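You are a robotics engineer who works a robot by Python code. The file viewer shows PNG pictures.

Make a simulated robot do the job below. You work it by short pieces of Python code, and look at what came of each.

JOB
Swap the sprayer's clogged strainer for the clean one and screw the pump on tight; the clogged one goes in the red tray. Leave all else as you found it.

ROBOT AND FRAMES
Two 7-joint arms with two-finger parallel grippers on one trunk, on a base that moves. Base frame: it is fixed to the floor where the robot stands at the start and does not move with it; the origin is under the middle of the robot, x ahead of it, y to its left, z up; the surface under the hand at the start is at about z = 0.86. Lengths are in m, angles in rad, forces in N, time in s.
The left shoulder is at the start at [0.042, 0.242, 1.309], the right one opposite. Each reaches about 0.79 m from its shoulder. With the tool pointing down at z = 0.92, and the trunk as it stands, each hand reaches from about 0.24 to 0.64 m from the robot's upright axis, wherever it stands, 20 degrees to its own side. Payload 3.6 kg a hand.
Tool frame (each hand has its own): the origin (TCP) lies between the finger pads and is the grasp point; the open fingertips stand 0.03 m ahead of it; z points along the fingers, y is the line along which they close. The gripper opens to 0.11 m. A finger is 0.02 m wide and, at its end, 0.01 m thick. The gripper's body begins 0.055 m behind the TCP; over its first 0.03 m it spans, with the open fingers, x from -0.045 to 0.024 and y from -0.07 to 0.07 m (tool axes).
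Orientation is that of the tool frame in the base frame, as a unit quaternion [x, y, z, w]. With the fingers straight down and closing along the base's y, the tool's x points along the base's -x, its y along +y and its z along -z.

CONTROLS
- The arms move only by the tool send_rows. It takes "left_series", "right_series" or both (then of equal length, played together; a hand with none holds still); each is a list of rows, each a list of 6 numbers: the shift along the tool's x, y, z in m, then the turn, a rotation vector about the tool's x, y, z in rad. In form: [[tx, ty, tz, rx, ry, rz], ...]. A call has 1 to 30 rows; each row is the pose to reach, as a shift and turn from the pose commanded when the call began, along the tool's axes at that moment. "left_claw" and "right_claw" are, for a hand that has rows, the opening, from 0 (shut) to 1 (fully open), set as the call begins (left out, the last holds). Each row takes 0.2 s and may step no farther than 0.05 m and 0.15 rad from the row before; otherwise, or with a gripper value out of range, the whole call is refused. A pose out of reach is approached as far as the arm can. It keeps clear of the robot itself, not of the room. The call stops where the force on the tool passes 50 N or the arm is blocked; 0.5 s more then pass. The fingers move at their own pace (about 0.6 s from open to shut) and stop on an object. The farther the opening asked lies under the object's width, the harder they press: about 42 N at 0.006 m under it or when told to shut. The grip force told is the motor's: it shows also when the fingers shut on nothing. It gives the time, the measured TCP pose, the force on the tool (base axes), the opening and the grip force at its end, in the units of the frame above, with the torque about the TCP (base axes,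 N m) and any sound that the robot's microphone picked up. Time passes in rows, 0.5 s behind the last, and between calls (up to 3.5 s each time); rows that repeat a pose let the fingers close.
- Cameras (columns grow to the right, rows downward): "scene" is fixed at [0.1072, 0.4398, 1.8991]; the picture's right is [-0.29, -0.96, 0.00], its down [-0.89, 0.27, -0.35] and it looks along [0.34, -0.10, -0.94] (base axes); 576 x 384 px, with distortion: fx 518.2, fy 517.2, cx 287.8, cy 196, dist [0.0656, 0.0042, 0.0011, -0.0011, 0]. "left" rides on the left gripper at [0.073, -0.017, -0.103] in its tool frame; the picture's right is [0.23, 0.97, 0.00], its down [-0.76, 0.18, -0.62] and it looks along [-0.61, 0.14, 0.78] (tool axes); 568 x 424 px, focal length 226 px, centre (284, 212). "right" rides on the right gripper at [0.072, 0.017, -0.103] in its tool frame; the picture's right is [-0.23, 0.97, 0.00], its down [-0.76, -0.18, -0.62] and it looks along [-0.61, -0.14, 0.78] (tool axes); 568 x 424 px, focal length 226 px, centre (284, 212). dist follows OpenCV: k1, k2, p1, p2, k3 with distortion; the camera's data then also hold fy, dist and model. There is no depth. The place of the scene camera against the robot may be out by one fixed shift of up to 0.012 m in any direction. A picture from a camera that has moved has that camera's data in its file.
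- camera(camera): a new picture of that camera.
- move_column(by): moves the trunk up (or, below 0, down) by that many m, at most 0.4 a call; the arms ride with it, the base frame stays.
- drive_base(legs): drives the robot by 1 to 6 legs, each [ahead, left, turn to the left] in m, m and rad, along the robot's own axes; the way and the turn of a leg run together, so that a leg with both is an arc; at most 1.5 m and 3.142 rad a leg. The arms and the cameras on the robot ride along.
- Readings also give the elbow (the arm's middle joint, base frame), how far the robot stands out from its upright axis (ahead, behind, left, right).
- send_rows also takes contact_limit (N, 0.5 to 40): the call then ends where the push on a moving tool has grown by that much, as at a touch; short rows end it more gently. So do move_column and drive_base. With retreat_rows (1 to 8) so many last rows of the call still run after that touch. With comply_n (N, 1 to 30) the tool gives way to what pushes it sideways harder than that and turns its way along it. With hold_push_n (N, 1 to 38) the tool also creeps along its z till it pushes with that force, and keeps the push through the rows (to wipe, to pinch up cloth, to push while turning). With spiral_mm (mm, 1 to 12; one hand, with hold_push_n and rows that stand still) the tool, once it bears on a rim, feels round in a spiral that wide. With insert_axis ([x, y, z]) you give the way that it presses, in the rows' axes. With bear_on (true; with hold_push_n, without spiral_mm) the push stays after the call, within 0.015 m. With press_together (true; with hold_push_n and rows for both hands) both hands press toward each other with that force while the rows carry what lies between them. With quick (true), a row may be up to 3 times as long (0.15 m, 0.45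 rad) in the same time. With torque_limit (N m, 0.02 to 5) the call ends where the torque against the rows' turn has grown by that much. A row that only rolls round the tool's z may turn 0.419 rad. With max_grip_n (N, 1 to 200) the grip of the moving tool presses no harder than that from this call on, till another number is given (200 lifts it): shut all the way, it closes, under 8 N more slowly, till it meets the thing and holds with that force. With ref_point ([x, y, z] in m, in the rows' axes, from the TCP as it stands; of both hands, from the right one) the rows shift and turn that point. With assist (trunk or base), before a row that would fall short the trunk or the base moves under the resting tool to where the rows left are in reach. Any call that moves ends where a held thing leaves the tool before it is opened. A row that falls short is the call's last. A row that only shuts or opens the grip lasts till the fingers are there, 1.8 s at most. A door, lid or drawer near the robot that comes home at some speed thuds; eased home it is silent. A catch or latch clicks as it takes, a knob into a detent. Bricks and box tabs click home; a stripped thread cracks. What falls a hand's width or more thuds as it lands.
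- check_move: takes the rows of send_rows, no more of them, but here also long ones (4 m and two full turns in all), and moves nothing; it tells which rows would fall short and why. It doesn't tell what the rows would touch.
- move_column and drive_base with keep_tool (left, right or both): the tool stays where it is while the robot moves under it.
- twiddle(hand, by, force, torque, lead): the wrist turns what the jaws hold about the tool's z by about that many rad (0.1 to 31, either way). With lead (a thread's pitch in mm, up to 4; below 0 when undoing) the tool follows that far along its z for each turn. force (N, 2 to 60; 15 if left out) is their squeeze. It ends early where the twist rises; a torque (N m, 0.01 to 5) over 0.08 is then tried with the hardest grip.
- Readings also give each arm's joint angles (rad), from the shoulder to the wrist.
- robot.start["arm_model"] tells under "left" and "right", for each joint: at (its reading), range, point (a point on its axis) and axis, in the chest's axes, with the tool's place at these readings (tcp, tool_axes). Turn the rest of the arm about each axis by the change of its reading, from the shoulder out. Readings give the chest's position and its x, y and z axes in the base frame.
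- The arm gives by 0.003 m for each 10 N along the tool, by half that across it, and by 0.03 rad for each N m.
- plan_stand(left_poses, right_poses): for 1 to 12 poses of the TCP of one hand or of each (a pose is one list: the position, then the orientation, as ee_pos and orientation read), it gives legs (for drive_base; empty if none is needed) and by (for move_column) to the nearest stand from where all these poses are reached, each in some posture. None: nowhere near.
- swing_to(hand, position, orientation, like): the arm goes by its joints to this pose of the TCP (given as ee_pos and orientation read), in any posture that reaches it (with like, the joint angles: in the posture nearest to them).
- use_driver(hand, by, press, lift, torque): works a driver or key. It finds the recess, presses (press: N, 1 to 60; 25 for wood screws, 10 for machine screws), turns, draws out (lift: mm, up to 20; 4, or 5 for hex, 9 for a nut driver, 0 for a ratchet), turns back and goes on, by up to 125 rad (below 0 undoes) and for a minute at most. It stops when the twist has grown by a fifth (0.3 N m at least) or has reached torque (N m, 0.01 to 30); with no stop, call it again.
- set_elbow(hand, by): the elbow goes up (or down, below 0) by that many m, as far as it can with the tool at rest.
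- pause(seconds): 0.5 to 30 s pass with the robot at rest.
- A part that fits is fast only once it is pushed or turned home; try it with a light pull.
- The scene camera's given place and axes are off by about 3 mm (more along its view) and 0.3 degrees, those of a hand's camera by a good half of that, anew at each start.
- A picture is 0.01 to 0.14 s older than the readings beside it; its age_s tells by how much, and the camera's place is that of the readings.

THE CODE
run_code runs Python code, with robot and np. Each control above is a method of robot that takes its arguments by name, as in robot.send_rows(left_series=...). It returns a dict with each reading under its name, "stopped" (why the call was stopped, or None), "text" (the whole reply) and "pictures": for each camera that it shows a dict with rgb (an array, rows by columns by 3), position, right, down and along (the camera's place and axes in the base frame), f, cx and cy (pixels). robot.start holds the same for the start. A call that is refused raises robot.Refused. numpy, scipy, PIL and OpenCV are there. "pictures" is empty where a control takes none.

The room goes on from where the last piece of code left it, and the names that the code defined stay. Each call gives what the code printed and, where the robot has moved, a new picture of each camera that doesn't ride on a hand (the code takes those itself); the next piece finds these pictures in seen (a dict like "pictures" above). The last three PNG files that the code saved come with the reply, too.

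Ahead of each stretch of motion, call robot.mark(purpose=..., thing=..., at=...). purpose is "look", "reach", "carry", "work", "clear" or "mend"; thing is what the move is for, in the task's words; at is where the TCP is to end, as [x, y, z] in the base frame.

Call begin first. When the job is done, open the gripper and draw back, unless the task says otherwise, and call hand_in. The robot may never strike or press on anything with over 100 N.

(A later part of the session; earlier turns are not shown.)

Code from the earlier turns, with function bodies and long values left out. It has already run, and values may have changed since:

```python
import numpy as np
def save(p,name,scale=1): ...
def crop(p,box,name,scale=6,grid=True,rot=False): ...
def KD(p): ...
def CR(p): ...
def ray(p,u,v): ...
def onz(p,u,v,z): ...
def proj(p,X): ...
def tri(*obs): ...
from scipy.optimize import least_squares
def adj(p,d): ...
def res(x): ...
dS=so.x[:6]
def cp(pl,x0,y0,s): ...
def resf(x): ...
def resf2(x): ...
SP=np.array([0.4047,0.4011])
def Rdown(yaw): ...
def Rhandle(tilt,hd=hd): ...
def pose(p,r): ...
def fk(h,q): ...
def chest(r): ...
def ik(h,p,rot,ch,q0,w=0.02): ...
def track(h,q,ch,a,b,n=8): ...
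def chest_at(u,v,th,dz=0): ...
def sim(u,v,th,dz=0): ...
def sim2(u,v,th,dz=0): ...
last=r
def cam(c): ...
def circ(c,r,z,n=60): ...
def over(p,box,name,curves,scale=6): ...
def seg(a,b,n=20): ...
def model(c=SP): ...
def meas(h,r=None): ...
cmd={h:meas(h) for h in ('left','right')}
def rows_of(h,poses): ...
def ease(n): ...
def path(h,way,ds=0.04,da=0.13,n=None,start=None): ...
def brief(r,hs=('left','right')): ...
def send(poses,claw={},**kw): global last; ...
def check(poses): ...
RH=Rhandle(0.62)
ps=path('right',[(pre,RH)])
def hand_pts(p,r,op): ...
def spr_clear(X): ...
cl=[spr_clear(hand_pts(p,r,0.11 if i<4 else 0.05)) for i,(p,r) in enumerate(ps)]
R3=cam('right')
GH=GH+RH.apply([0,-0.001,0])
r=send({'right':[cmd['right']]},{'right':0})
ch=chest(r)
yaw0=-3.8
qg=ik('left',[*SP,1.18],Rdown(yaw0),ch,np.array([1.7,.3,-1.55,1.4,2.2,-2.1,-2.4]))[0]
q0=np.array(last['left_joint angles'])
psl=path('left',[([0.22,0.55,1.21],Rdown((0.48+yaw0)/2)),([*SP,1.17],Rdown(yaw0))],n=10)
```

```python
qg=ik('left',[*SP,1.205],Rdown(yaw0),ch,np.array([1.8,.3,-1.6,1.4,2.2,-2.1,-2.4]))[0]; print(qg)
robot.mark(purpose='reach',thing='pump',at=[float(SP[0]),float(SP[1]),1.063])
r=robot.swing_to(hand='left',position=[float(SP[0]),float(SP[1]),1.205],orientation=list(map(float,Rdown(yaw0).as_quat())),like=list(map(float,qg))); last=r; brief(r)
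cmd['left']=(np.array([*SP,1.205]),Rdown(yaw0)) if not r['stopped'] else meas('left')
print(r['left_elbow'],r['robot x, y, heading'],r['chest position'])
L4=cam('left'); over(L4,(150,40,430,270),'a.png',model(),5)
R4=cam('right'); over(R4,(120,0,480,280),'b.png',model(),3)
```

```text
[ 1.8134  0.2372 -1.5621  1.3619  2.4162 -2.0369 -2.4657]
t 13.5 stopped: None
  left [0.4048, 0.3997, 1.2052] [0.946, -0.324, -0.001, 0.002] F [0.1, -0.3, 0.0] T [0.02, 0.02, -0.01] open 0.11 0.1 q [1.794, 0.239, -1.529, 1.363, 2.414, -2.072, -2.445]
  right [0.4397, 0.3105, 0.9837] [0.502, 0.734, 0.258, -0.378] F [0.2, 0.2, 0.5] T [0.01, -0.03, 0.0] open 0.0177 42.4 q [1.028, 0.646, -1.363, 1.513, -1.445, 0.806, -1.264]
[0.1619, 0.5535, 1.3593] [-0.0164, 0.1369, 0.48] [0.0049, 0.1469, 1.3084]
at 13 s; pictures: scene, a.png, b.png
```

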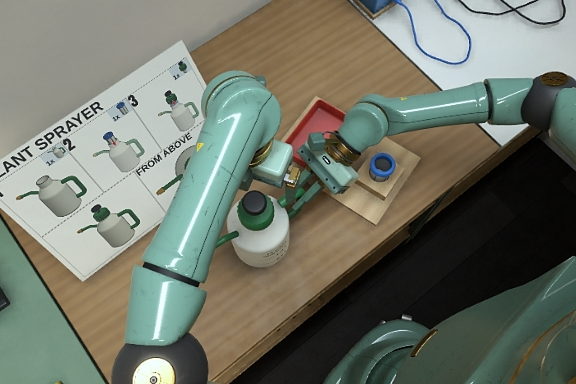

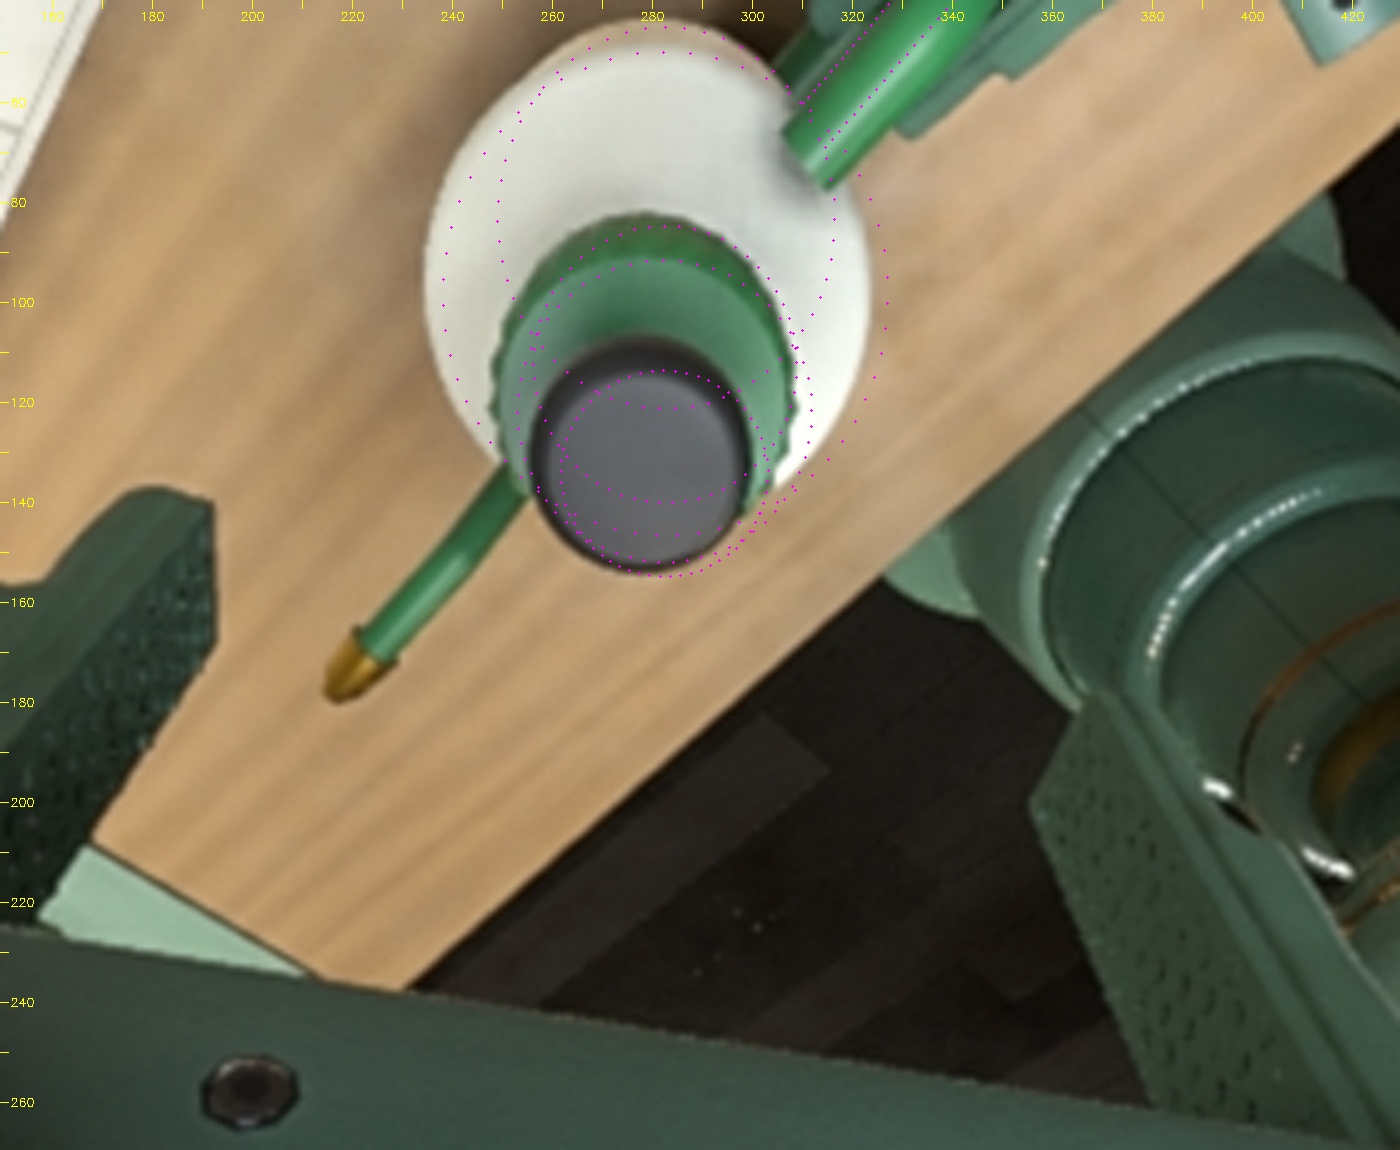

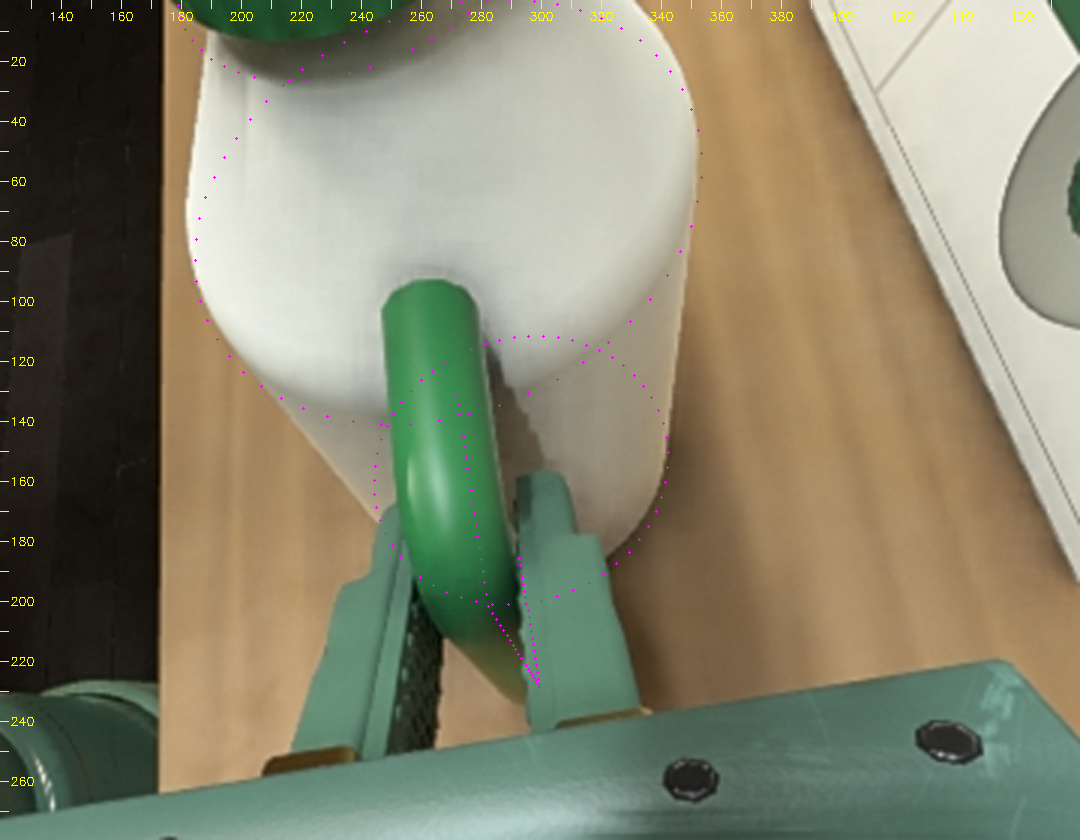

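```python
def tool_pts(h,X,r=None):
    p,q=meas(h,r); return p+q.apply(np.array(X))
def fingers(h,r=None):
    o=(r or last)[h+'_opening']/2; cs=[]
    for s in (1,-1):
        cs+= [tool_pts(h,seg([-.01,s*o,.03],[.01,s*o,.03],11),r),tool_pts(h,seg([.01,s*o,.03],[.01,s*o,-.03],13),r),tool_pts(h,seg([-.01,s*o,.03],[-.01,s*o,-.03],13),r)]
    return cs
over(L4,(130,115,430,265),'a.png',fingers('left'),5)
p,q=meas('left'); print('cam in tool',q.inv().apply(L4['position']-p),q.inv().apply(CR(L4)))
def fitc(p,pl,z,c0=None,r=None):
    X=np.array([onz(p,u,v,z) for u,v in pl])[:,:2]
    if r is None: s=least_squares(lambda x:np.linalg.norm(X-x[:2],axis=1)-x[2],[*X.mean(0),.03])
    else: s=least_squares(lambda x:np.linalg.norm(X-x[:2],axis=1)-r,SP if c0 is None else c0)
    return s.x,round(float(np.abs(s.fun).max()),4)
print('shoulder',fitc(L4,cp([(424,280),(440,185),(490,105),(660,47),(760,80),(850,200),(871,300),(850,395),(800,465),(445,380),(490,445)],150,40,5),.9868))
print('cap top',fitc(L4,cp([(492,405),(510,335),(570,278),(645,258),(720,280),(775,340),(795,405),(785,460),(750,510),(505,465)],150,40,5),1.069))
print('knob top',fitc(L4,cp([(548,470),(575,398),(645,370),(715,400),(742,470),(712,538),(645,563),(575,535)],150,40,5),1.101))
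print('cap low (right cam)',[fitc(R4,cp([(190,5),(220,30),(280,42),(340,33),(395,8)],120,0,3),z,r=.0305) for z in (1.034,1.038,1.042)])
```

```text
cam in tool [ 0.072  -0.0168 -0.1027] [[ 0.2282  0.9736  0.0012]
 [-0.7617  0.1793 -0.6226]
 [-0.6064  0.1412  0.7825]]
shoulder (array([0.4085, 0.4043, 0.0576]), 0.0016)
cap top (array([0.4069, 0.405 , 0.0305]), 0.001)
knob top (array([0.4073, 0.4038, 0.0178]), 0.0002)
cap low (right cam) [(array([0.4006, 0.4091]), 0.0006), (array([0.4049, 0.4035]), 0.0007), (array([0.4092, 0.3977]), 0.0009)]
at 13 s; pictures: a.png
```

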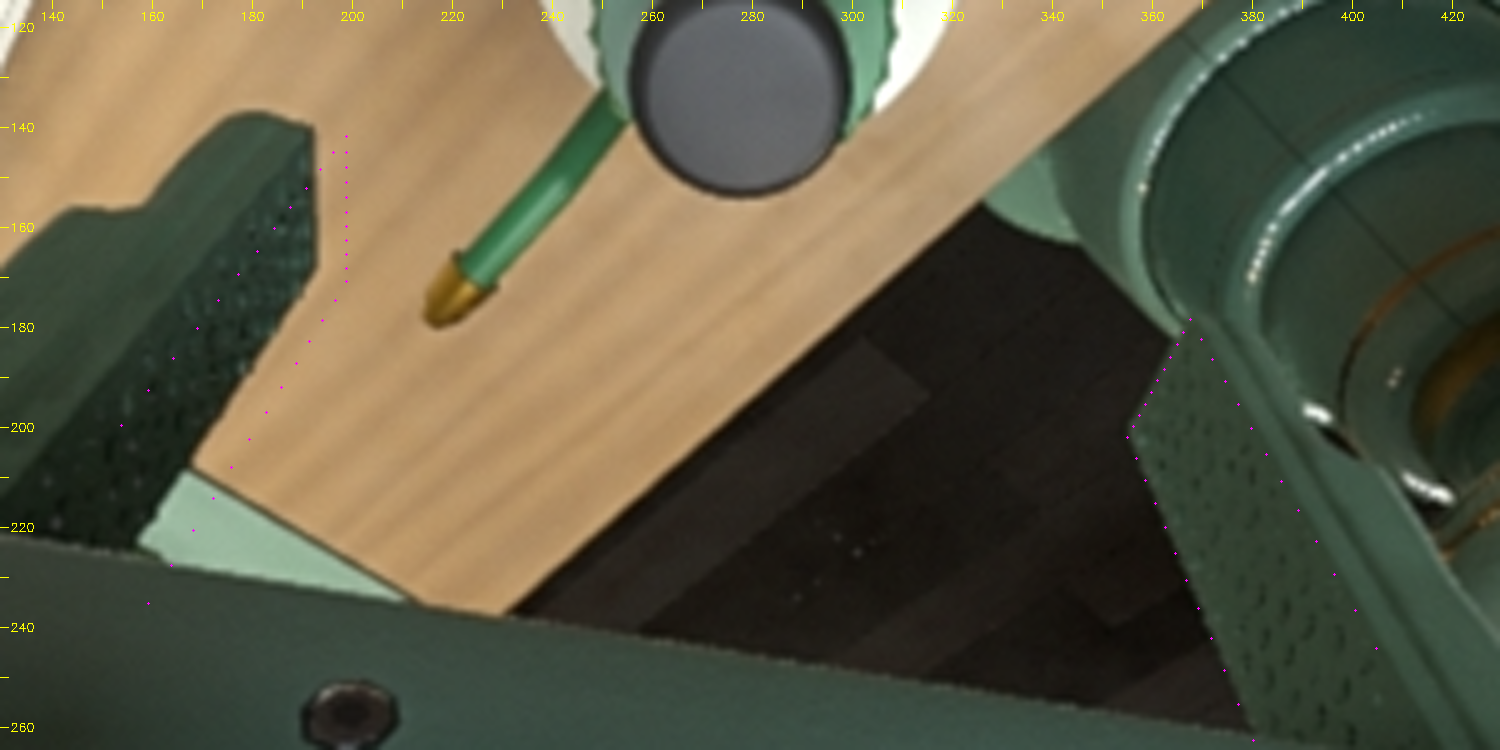

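```python
def hcam(h):
    p=cam(h); q=dict(p); q['position']=np.array(p['position'])+meas(h)[1].apply(CO[h]); return q
CO={'left':np.array([0,0.0017,0]),'right':np.array([0,0.0018,0])}
SP=np.array([0.4059,0.403])
r=send({'left':path('left',[([*SP,1.062],Rdown(yaw0))],ds=0.028)},{'left':0.74})
def model(c=None):
    c=SP if c is None else c
    return [circ(c,.058,.8668),circ(c,.058,.9868),circ(c,.0305,1.038),circ(c,.0305,1.069),circ(c,.0178,1.1011)]
L5=hcam('left'); over(L5,(150,80,430,300),'a.png',model()+fingers('left'),5)
R5=hcam('right'); over(R5,(120,0,480,280),'b.png',model()+fingers('right')+fingers('left'),3)
```

```text
t 15.4 stopped: None
  left [0.4055, 0.4007, 1.061] [0.946, -0.324, -0.001, 0.002] F [-0.4, 0.9, 0.1] T [0.0, -0.03, -0.04] open 0.0807 0.0 q [1.494, 0.248, -1.555, 1.384, 2.035, -1.854, -2.555]
  right [0.4397, 0.3106, 0.9837] [0.502, 0.734, 0.258, -0.378] F [-0.5, -1.4, -0.3] T [-0.02, -0.01, 0.0] open 0.0177 42.2 q [1.026, 0.644, -1.363, 1.511, -1.443, 0.806, -1.267]
  > left joints allow a turn about the tool's z of: [0.524, -6.109]
at 15 s; pictures: scene, a.png, b.png
```

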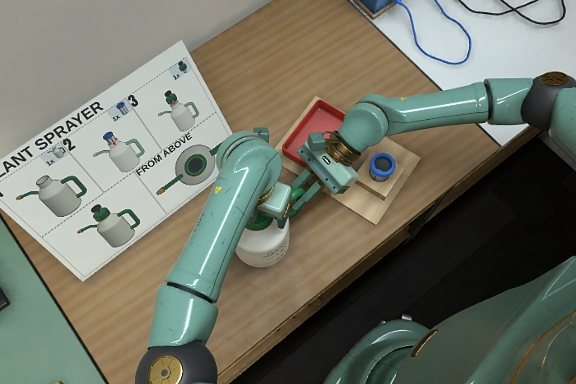

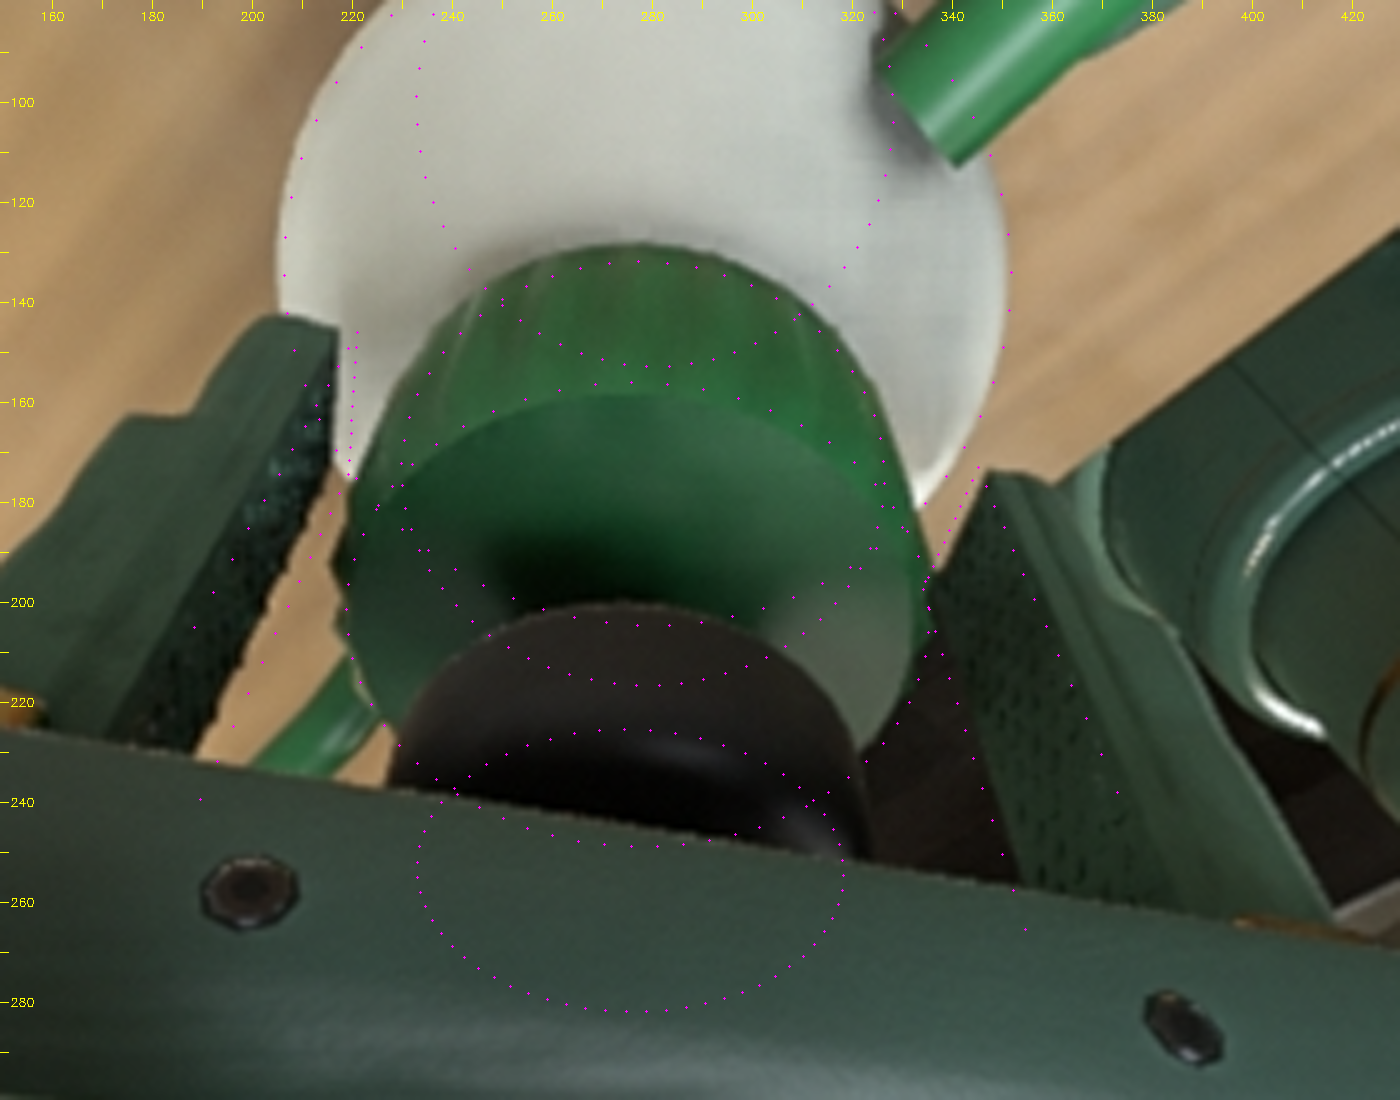

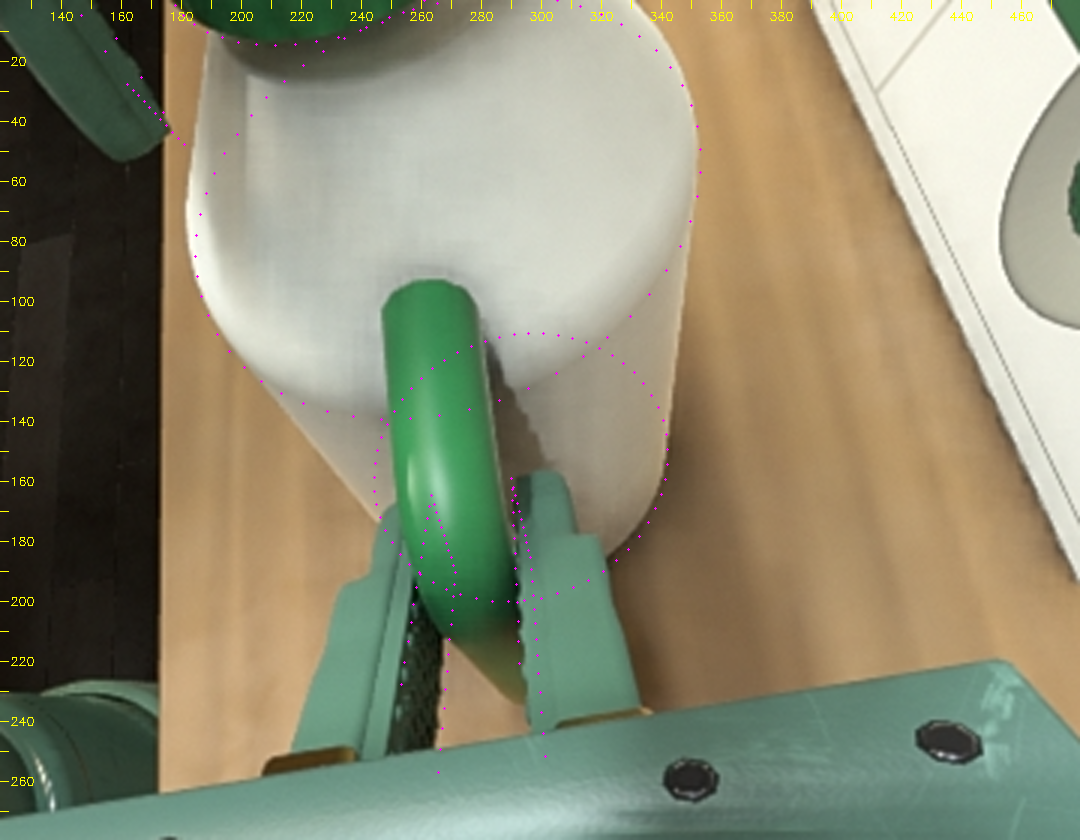

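```python
AX=SP+np.array([0,0.001])
r=send({'left':[(np.r_[AX,1.062],Rdown(yaw0))]},{'left':0})
L6=hcam('left'); over(L6,(150,80,430,300),'a.png',model()+fingers('left'),4)
```

```text
t 16.2 stopped: None
  left [0.4057, 0.4031, 1.0616] [0.946, -0.323, -0.002, 0.001] F [1.4, 1.7, 0.3] T [0.02, -0.02, -0.02] open 0.0624 42.2 q [1.496, 0.246, -1.555, 1.379, 2.037, -1.855, -2.557]
  right [0.4395, 0.3102, 0.9836] [0.499, 0.736, 0.257, -0.379] F [-1.1, -2.6, 0.0] T [0.0, 0.01, 0.16] open 0.0177 41.9 q [1.026, 0.644, -1.361, 1.51, -1.442, 0.81, -1.274]
  > left joints allow a turn about the tool's z of: [0.524, -6.109]
at 16 s; pictures: scene, a.png
```

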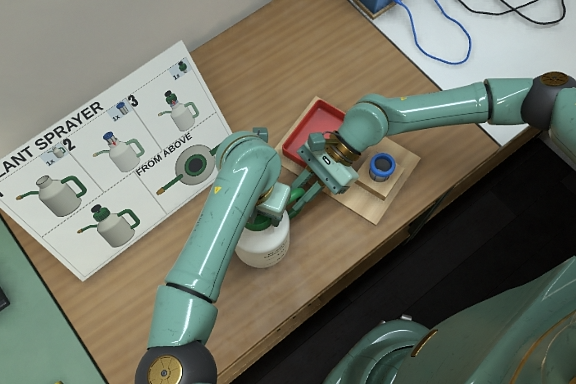

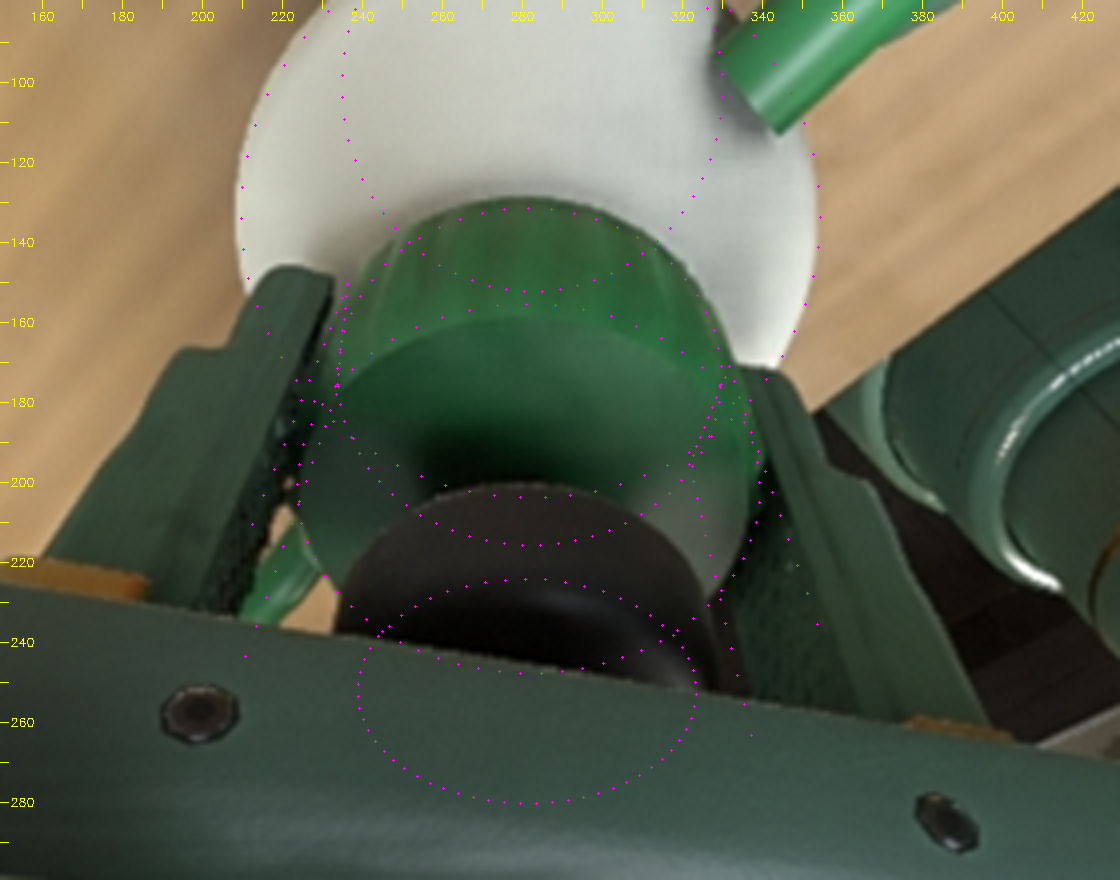

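```python
yaw=yaw0; zL=1.062
def screw(d,pitch=0.004,step=0.33,dz=0,n=None,claw=None,**kw):
    global yaw,zL
    n=n or int(np.ceil(abs(d)/step+1.6))
    ps=[(np.r_[AX,zL+s*(d*pitch/(2*np.pi)+dz)],Rdown(yaw+s*d)) for s in ease(n)]
    r=send({'left':ps},{} if claw is None else {'left':claw},**kw)
    if not r['stopped']: yaw+=d; zL=ps[-1][0][2]
    print('yaw',yaw,'zL',zL); return r
robot.mark(purpose='work',thing='pump',at=[float(AX[0]),float(AX[1]),1.066])
r=screw(0.08,n=2)
if not r['stopped']: r=screw(1.5,step=0.25)
L7=hcam('left'); over(L7,(150,60,430,300),'a.png',model(),4)
```

```text
t 17.2 stopped: None
  left [0.4051, 0.4023, 1.0614] [0.955, -0.296, -0.003, 0.002] F [-4.2, 0.9, -0.5] T [-0.11, 0.27, -0.71] open 0.0624 41.6 q [1.501, 0.25, -1.562, 1.386, 2.042, -1.85, -2.499]
  right [0.442, 0.3095, 0.9834] [0.498, 0.737, 0.255, -0.379] F [3.3, 0.8, 0.0] T [-0.1, -0.06, 0.39] open 0.0177 42.3 q [1.03, 0.641, -1.361, 1.499, -1.436, 0.824, -1.288]
  > left joints allow a turn about the tool's z of: [0.698, -6.109]
yaw -3.7199999999999998 zL 1.0620509295817895
t 19.3 stopped: None
  left [0.4051, 0.4055, 1.0625] [0.895, 0.446, -0.002, 0.001] F [-2.1, 0.5, 0.4] T [-0.07, -0.02, -0.07] open 0.0624 41.6 q [1.655, 0.239, -1.787, 1.386, 2.128, -1.637, -1.07]
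  right [0.4415, 0.3094, 0.9833] [0.503, 0.733, 0.258, -0.379] F [2.2, -1.1, -1.0] T [-0.05, 0.1, -0.16] open 0.0177 42.3 q [1.028, 0.646, -1.361, 1.513, -1.443, 0.805, -1.26]
  > left joints allow a turn about the tool's z of: [2.094, -4.538]
yaw -2.2199999999999998 zL 1.0630058592403409
at 19 s; pictures: scene, a.png
```

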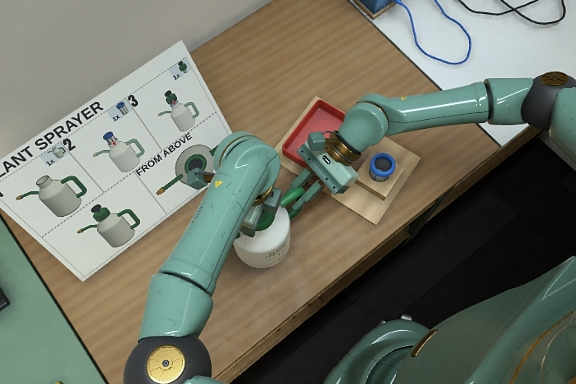

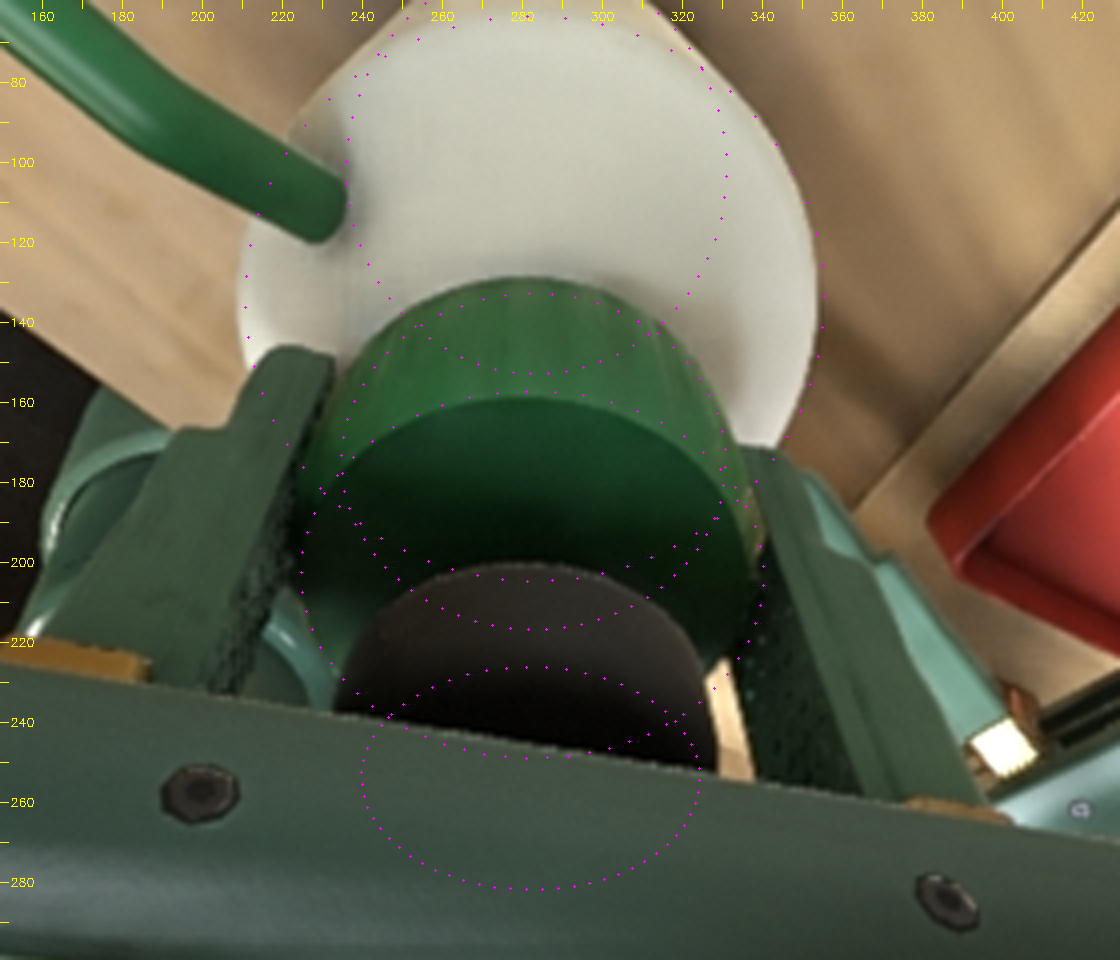

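```python
r=screw(3.9,dz=0.0015)
L8=hcam('left'); over(L8,(150,60,430,300),'a.png',model(),4)
R8=hcam('right'); over(R8,(120,0,400,200),'b.png',model(),4)
```

```text
t 22.5 stopped: None
  left [0.4046, 0.4031, 1.0644] [0.744, -0.668, -0.001, 0.003] F [-1.7, -2.7, -3.4] T [0.11, 0.24, -0.1] open 0.0624 41.4 q [1.92, 0.12, -2.199, 1.384, 2.374, -1.271, 2.606]
  right [0.4401, 0.3094, 0.9836] [0.505, 0.733, 0.258, -0.377] F [1.5, 1.4, 0.6] T [-0.2, -0.04, -0.22] open 0.0177 41.6 q [1.031, 0.646, -1.365, 1.515, -1.45, 0.801, -1.248]
  > left joints allow a turn about the tool's z of: [6.109, -0.698]
yaw 1.6800000000000002 zL 1.0669886763525744
at 22 s; pictures: scene, a.png, b.png
```

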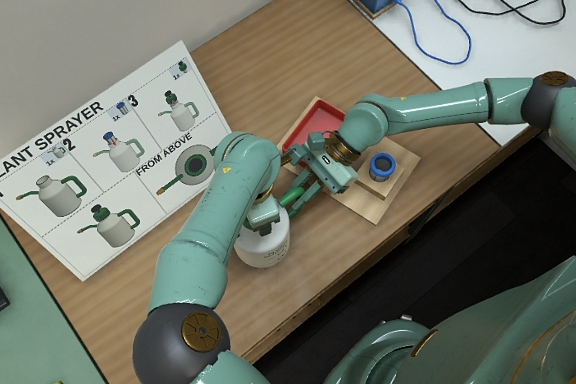

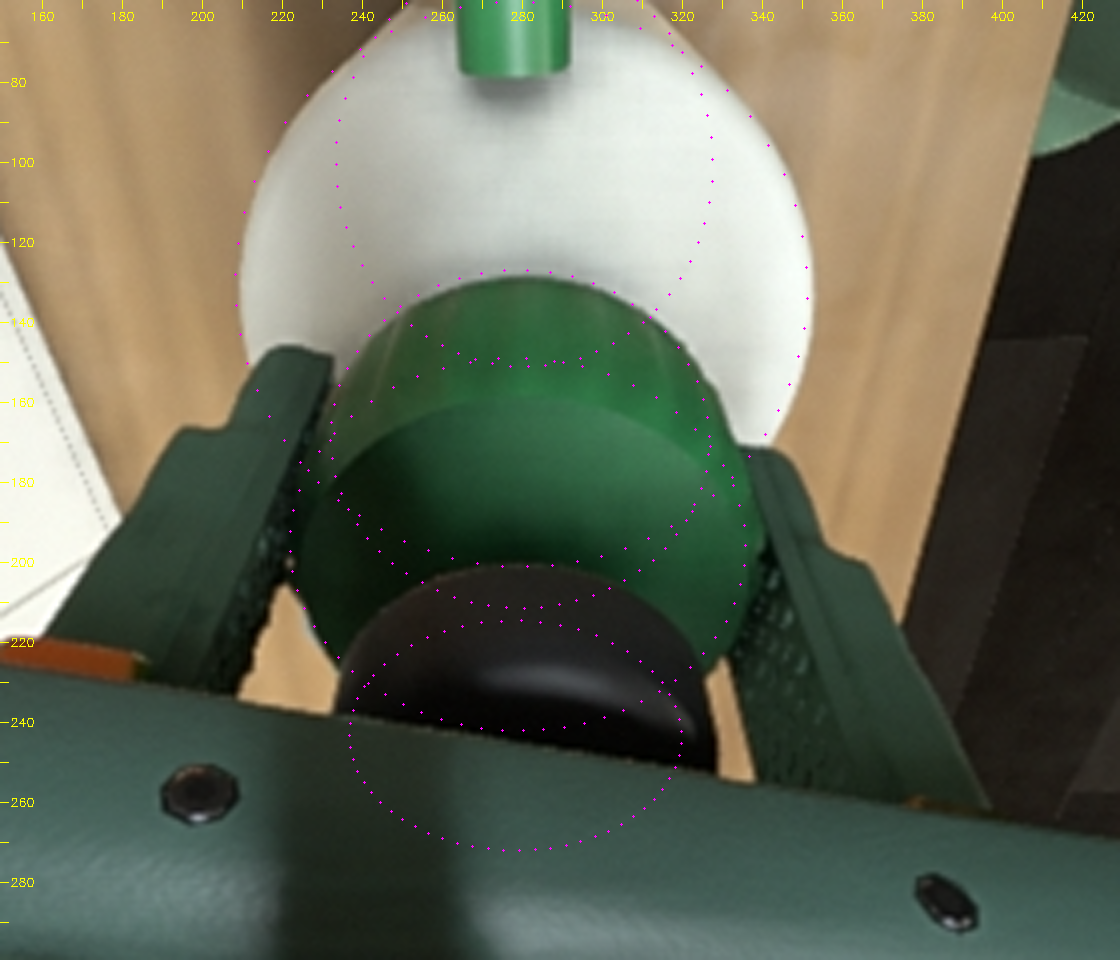

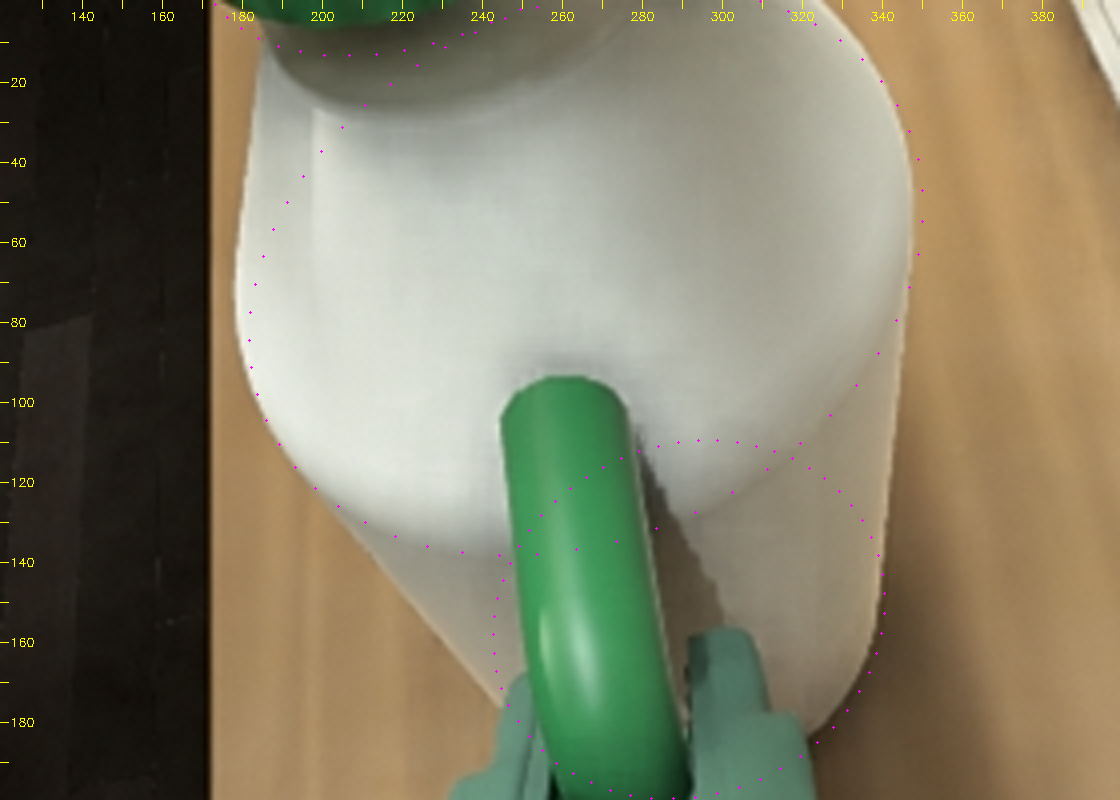

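```python
def rewind(d,z):
    global yaw,zL
    n=int(np.ceil(abs(d)/0.40+1.6))
    ps=[(np.r_[AX,z],Rdown(yaw))]+[(np.r_[AX,z],Rdown(yaw+s*d)) for s in ease(n)]
    r=send({'left':ps},{'left':0.74})
    assert not r['stopped']
    yaw+=d; zL=z
    return send({'left':[cmd['left']]},{'left':0})
r=send({'left':[cmd['left']]},{'left':0.74})
n=int(np.ceil(5.48/0.40+1.6))
r=send({'left':[(np.r_[AX,zL],Rdown(yaw-s*5.48)) for s in ease(n)]})
assert not r['stopped']
yaw-=5.48; zL=1.0655
r=send({'left':[(np.r_[AX,zL],Rdown(yaw))]},{'left':0})
r=screw(2.8,dz=0.0018)
```

```text
t 23.9 stopped: None
  left [0.405, 0.4021, 1.0662] [0.745, -0.667, -0.002, 0.002] F [-0.9, -0.9, -0.5] T [-0.02, -0.03, 0.04] open 0.0817 0.1 q [1.922, 0.115, -2.199, 1.384, 2.375, -1.272, 2.613]
  right [0.4396, 0.3091, 0.9836] [0.501, 0.734, 0.259, -0.378] F [-0.2, 0.9, 0.4] T [0.03, -0.02, -0.04] open 0.0177 41.8 q [1.026, 0.646, -1.361, 1.515, -1.443, 0.803, -1.265]
  > left_mean force: [-0.28, -0.37, -0.44]
  > right_mean force: [0.77, 0.28, 0.16]
  > left joints allow a turn about the tool's z of: [6.109, -0.698]
t 27.5 stopped: None
  left [0.4056, 0.4035, 1.0685] [0.946, -0.325, -0.001, 0.001] F [0.8, -0.3, 0.3] T [0.02, 0.02, 0.02] open 0.0817 0.1 q [1.342, 0.227, -1.306, 1.386, 1.981, -2.114, -2.459]
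  right [0.4396, 0.309, 0.9836] [0.501, 0.734, 0.259, -0.378] F [0.3, 0.6, 0.4] T [0.04, -0.03, 0.0] open 0.0177 42.2 q [1.026, 0.648, -1.361, 1.515, -1.443, 0.805, -1.267]
  > left joints allow a turn about the tool's z of: [0.873, -6.109]
t 28.4 stopped: None
  left [0.406, 0.4031, 1.0668] [0.946, -0.324, 0.0, 0.001] F [0.7, -2.9, 2.4] T [0.08, 0.02, -0.09] open 0.0616 41.8 q [1.34, 0.23, -1.304, 1.391, 1.981, -2.11, -2.457]
  right [0.4395, 0.3095, 0.9839] [0.502, 0.734, 0.26, -0.377] F [-0.3, 3.0, 0.4] T [0.04, -0.05, -0.12] open 0.0177 42.3 q [1.026, 0.646, -1.361, 1.515, -1.447, 0.799, -1.26]
  > left joints allow a turn about the tool's z of: [0.873, -6.109]
t 30.9 stopped: None
  left [0.4047, 0.4039, 1.0697] [0.48, 0.877, -0.001, -0.002] F [-2.1, 0.1, -0.5] T [0.0, -0.01, -0.07] open 0.0616 41.7 q [1.613, 0.25, -1.702, 1.393, 2.11, -1.726, 0.19]
  right [0.4407, 0.3098, 0.9842] [0.503, 0.732, 0.259, -0.379] F [2.6, 0.2, -0.2] T [0.04, 0.05, -0.17] open 0.0177 42.3 q [1.026, 0.648, -1.36, 1.515, -1.442, 0.803, -1.262]
  > left joints allow a turn about the tool's z of: [3.665, -3.316]
yaw -1.0000000000000004 zL 1.0690825353626292
at 31 s; pictures: scene
```

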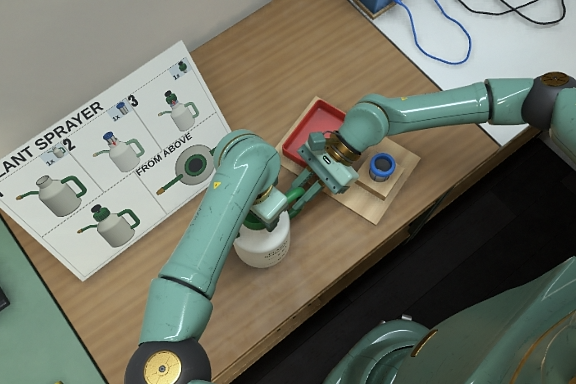

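```python
R9=hcam('right'); over(R9,(120,0,400,200),'a.png',model(),4)
r=screw(2.6,dz=0.003)
R10=hcam('right'); over(R10,(120,0,400,200),'b.png',model(),4)
```

```text
t 33.3 stopped: None
  left [0.403, 0.4038, 1.0716] [0.716, -0.698, -0.001, 0.002] F [-1.4, -3.2, -4.2] T [-0.09, 0.08, -0.09] open 0.0616 42.2 q [1.929, 0.131, -2.182, 1.398, 2.37, -1.29, 2.541]
  right [0.4395, 0.31, 0.985] [0.502, 0.733, 0.26, -0.379] F [0.6, 3.2, 1.7] T [0.02, 0.01, -0.14] open 0.0177 41.7 q [1.028, 0.646, -1.361, 1.517, -1.445, 0.803, -1.257]
  > left joints allow a turn about the tool's z of: [6.283, -0.698]
yaw 1.5999999999999996 zL 1.073737746770785
at 33 s; pictures: scene, a.png, b.png
```

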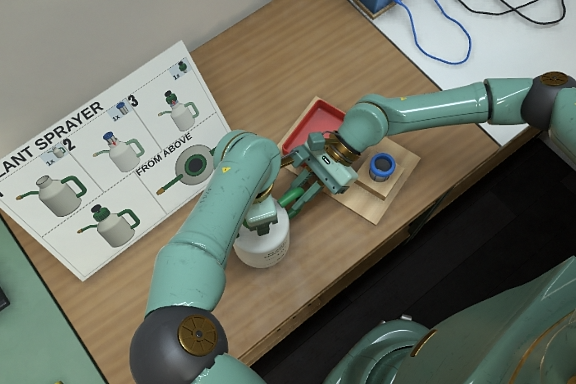

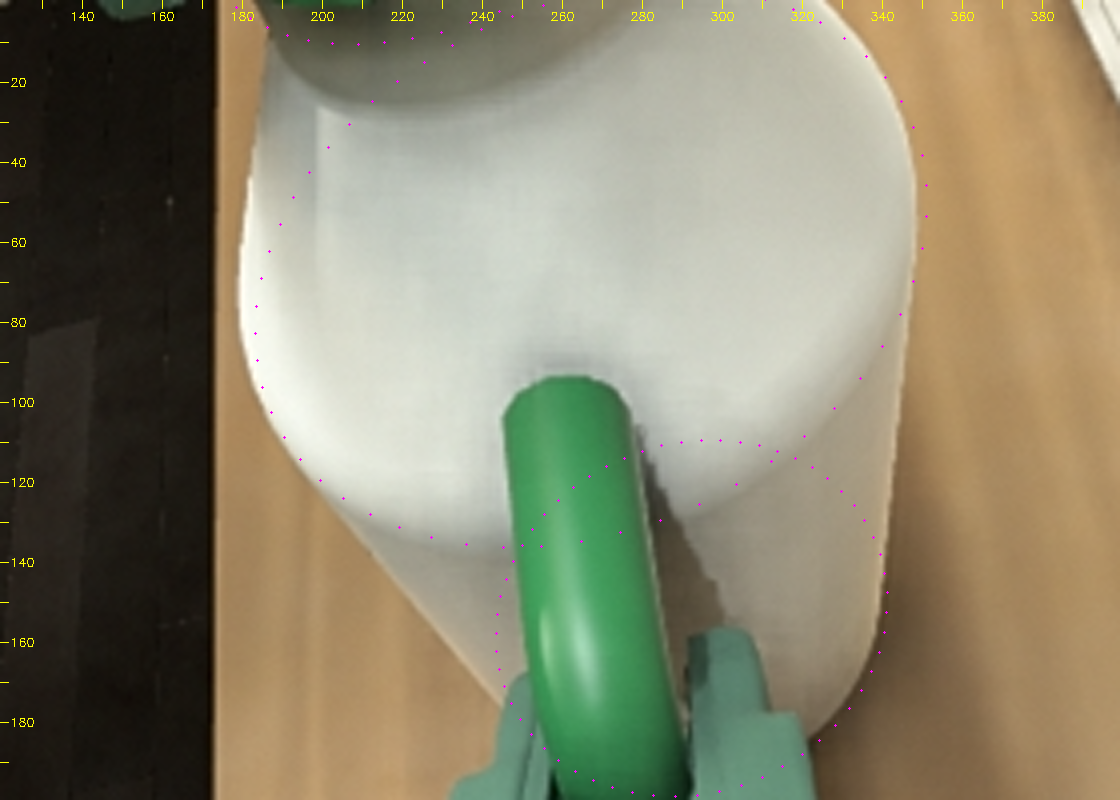

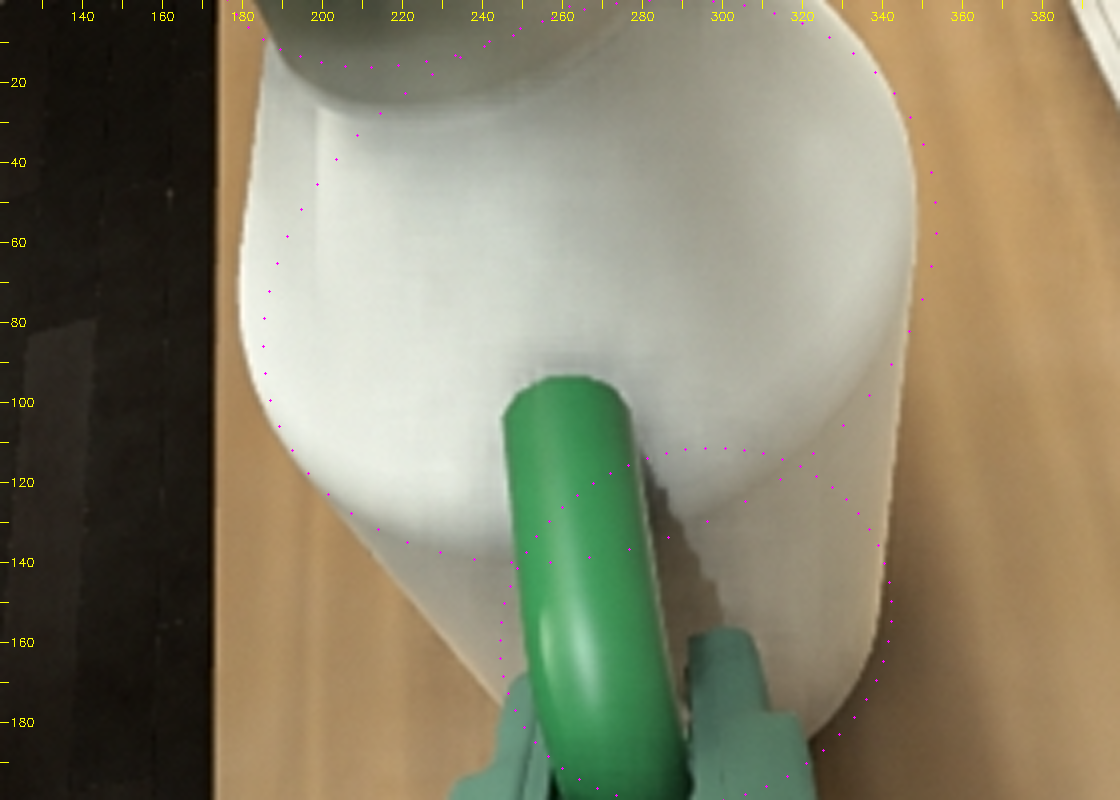

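```python
zL=1.0695
r=send({'left':[(np.r_[AX,zL],Rdown(yaw))]},{'left':0.74})
d=-5.4; n=int(np.ceil(5.4/0.40+1.6))
r=send({'left':[(np.r_[AX,zL-0.002*s],Rdown(yaw+s*d)) for s in ease(n)]})
assert not r['stopped']
yaw+=d; zL-=0.002
r=send({'left':[(np.r_[AX,zL],Rdown(yaw))]},{'left':0})
r=screw(5.4,dz=0.0045)
```

```text
t 34.0 stopped: None
  left [0.4058, 0.4038, 1.0693] [0.717, -0.697, -0.001, 0.002] F [0.0, -0.2, -0.3] T [0.0, -0.04, 0.01] open 0.0819 0.0 q [1.922, 0.129, -2.182, 1.388, 2.368, -1.29, 2.538]
  right [0.4402, 0.3113, 0.9847] [0.5, 0.734, 0.261, -0.379] F [0.6, 1.0, 1.0] T [0.09, -0.07, 0.0] open 0.0177 42.3 q [1.025, 0.648, -1.361, 1.515, -1.443, 0.803, -1.267]
  > left joints allow a turn about the tool's z of: [6.283, -0.698]
t 37.6 stopped: None
  left [0.405, 0.4048, 1.0696] [0.945, -0.327, 0.0, 0.002] F [0.3, 0.7, -0.2] T [-0.02, -0.01, -0.01] open 0.0819 0.0 q [1.335, 0.229, -1.29, 1.388, 1.983, -2.128, -2.457]
  right [0.4404, 0.3111, 0.9848] [0.5, 0.735, 0.259, -0.379] F [-0.2, -0.3, 0.8] T [0.06, -0.05, 0.04] open 0.0177 42.1 q [1.026, 0.648, -1.361, 1.513, -1.442, 0.805, -1.269]
  > left joints allow a turn about the tool's z of: [0.873, -6.109]
t 38.8 stopped: None
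  left [0.4044, 0.4039, 1.0689] [0.946, -0.324, 0.001, 0.002] F [1.5, -2.6, 1.4] T [-0.07, -0.04, -0.05] open 0.0618 42.0 q [1.333, 0.23, -1.29, 1.393, 1.979, -2.124, -2.456]
  right [0.4405, 0.3115, 0.985] [0.502, 0.733, 0.261, -0.379] F [0.6, 2.3, -0.3] T [0.15, -0.08, -0.17] open 0.0177 42.2 q [1.025, 0.648, -1.361, 1.517, -1.445, 0.798, -1.26]
  > left_mean force: [-1.03, -1.36, 1.01]
  > right_mean force: [0.64, 1.16, 0.12]
  > left joints allow a turn about the tool's z of: [0.873, -6.109]
t 42.9 stopped: None
  left [0.4055, 0.4047, 1.0751] [0.718, -0.696, 0.001, 0.0] F [0.5, -0.2, -0.3] T [0.01, -0.02, -0.01] open 0.0618 41.8 q [1.93, 0.133, -2.175, 1.396, 2.368, -1.297, 2.548]
  right [0.4404, 0.311, 0.9848] [0.501, 0.734, 0.259, -0.379] F [-0.2, -0.7, -0.1] T [0.06, -0.05, -0.04] open 0.0177 42.2 q [1.026, 0.648, -1.361, 1.515, -1.443, 0.803, -1.265]
  > left joints allow a turn about the tool's z of: [6.283, -0.698]
yaw 1.5999999999999996 zL 1.0754377467707847
at 43 s; pictures: scene
```

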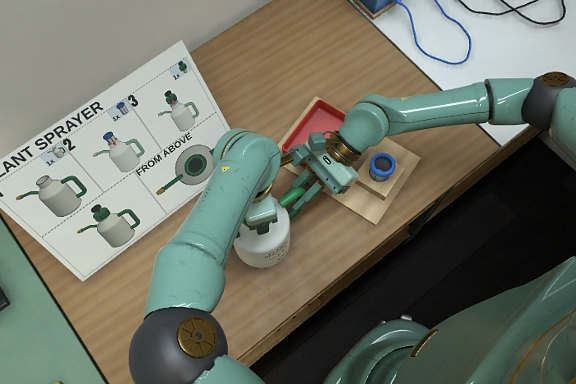

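```python
FREE=dict(cmd=cmd['left'],meas=meas('left')); L11=hcam('left'); over(L11,(150,60,430,300),'c.png',model(),4); R11=hcam('right'); r11=last
robot.mark(purpose='carry',thing='pump',at=[0.26,0.60,1.17])
r=send({'left':path('left',[(np.r_[AX,zL+0.012],Rdown(yaw))],n=3)},contact_limit=6)
if not r['stopped']:
    r=send({'left':path('left',[(np.r_[AX,1.165],Rdown(yaw))],ds=0.025)})
L12=hcam('left'); over(L12,(150,20,430,300),'a.png',model()[:2],4)
S12=adj(cam('scene'),dS); over(S12,(170,100,370,290),'b.png',model()[:2],6)
```

```text
t 44.1 stopped: None
  left [0.4054, 0.4048, 1.0884] [0.716, -0.698, 0.001, 0.0] F [-0.3, 0.1, -1.4] T [0.0, 0.0, -0.02] open 0.0618 41.6 q [1.953, 0.138, -2.164, 1.4, 2.393, -1.321, 2.548]
  right [0.4405, 0.3111, 0.9848] [0.501, 0.734, 0.259, -0.379] F [0.0, -0.8, -0.5] T [0.05, -0.04, -0.05] open 0.0177 42.0 q [1.026, 0.648, -1.361, 1.515, -1.443, 0.803, -1.267]
  > left joints allow a turn about the tool's z of: [6.283, -0.698]
t 45.6 stopped: None
  left [0.4063, 0.4036, 1.1653] [0.716, -0.698, 0.001, 0.0] F [0.1, 0.1, 0.0] T [0.02, -0.01, 0.0] open 0.0618 42.1 q [2.087, 0.159, -2.107, 1.396, 2.55, -1.48, 2.567]
  right [0.4405, 0.3111, 0.9848] [0.501, 0.734, 0.259, -0.379] F [-0.1, 0.9, 0.0] T [0.09, -0.02, 0.0] open 0.0177 41.6 q [1.026, 0.648, -1.361, 1.515, -1.443, 0.803, -1.267]
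  > left joints allow a turn about the tool's z of: [6.283, -0.698]
at 46 s; pictures: scene, c.png, a.png, b.png
```

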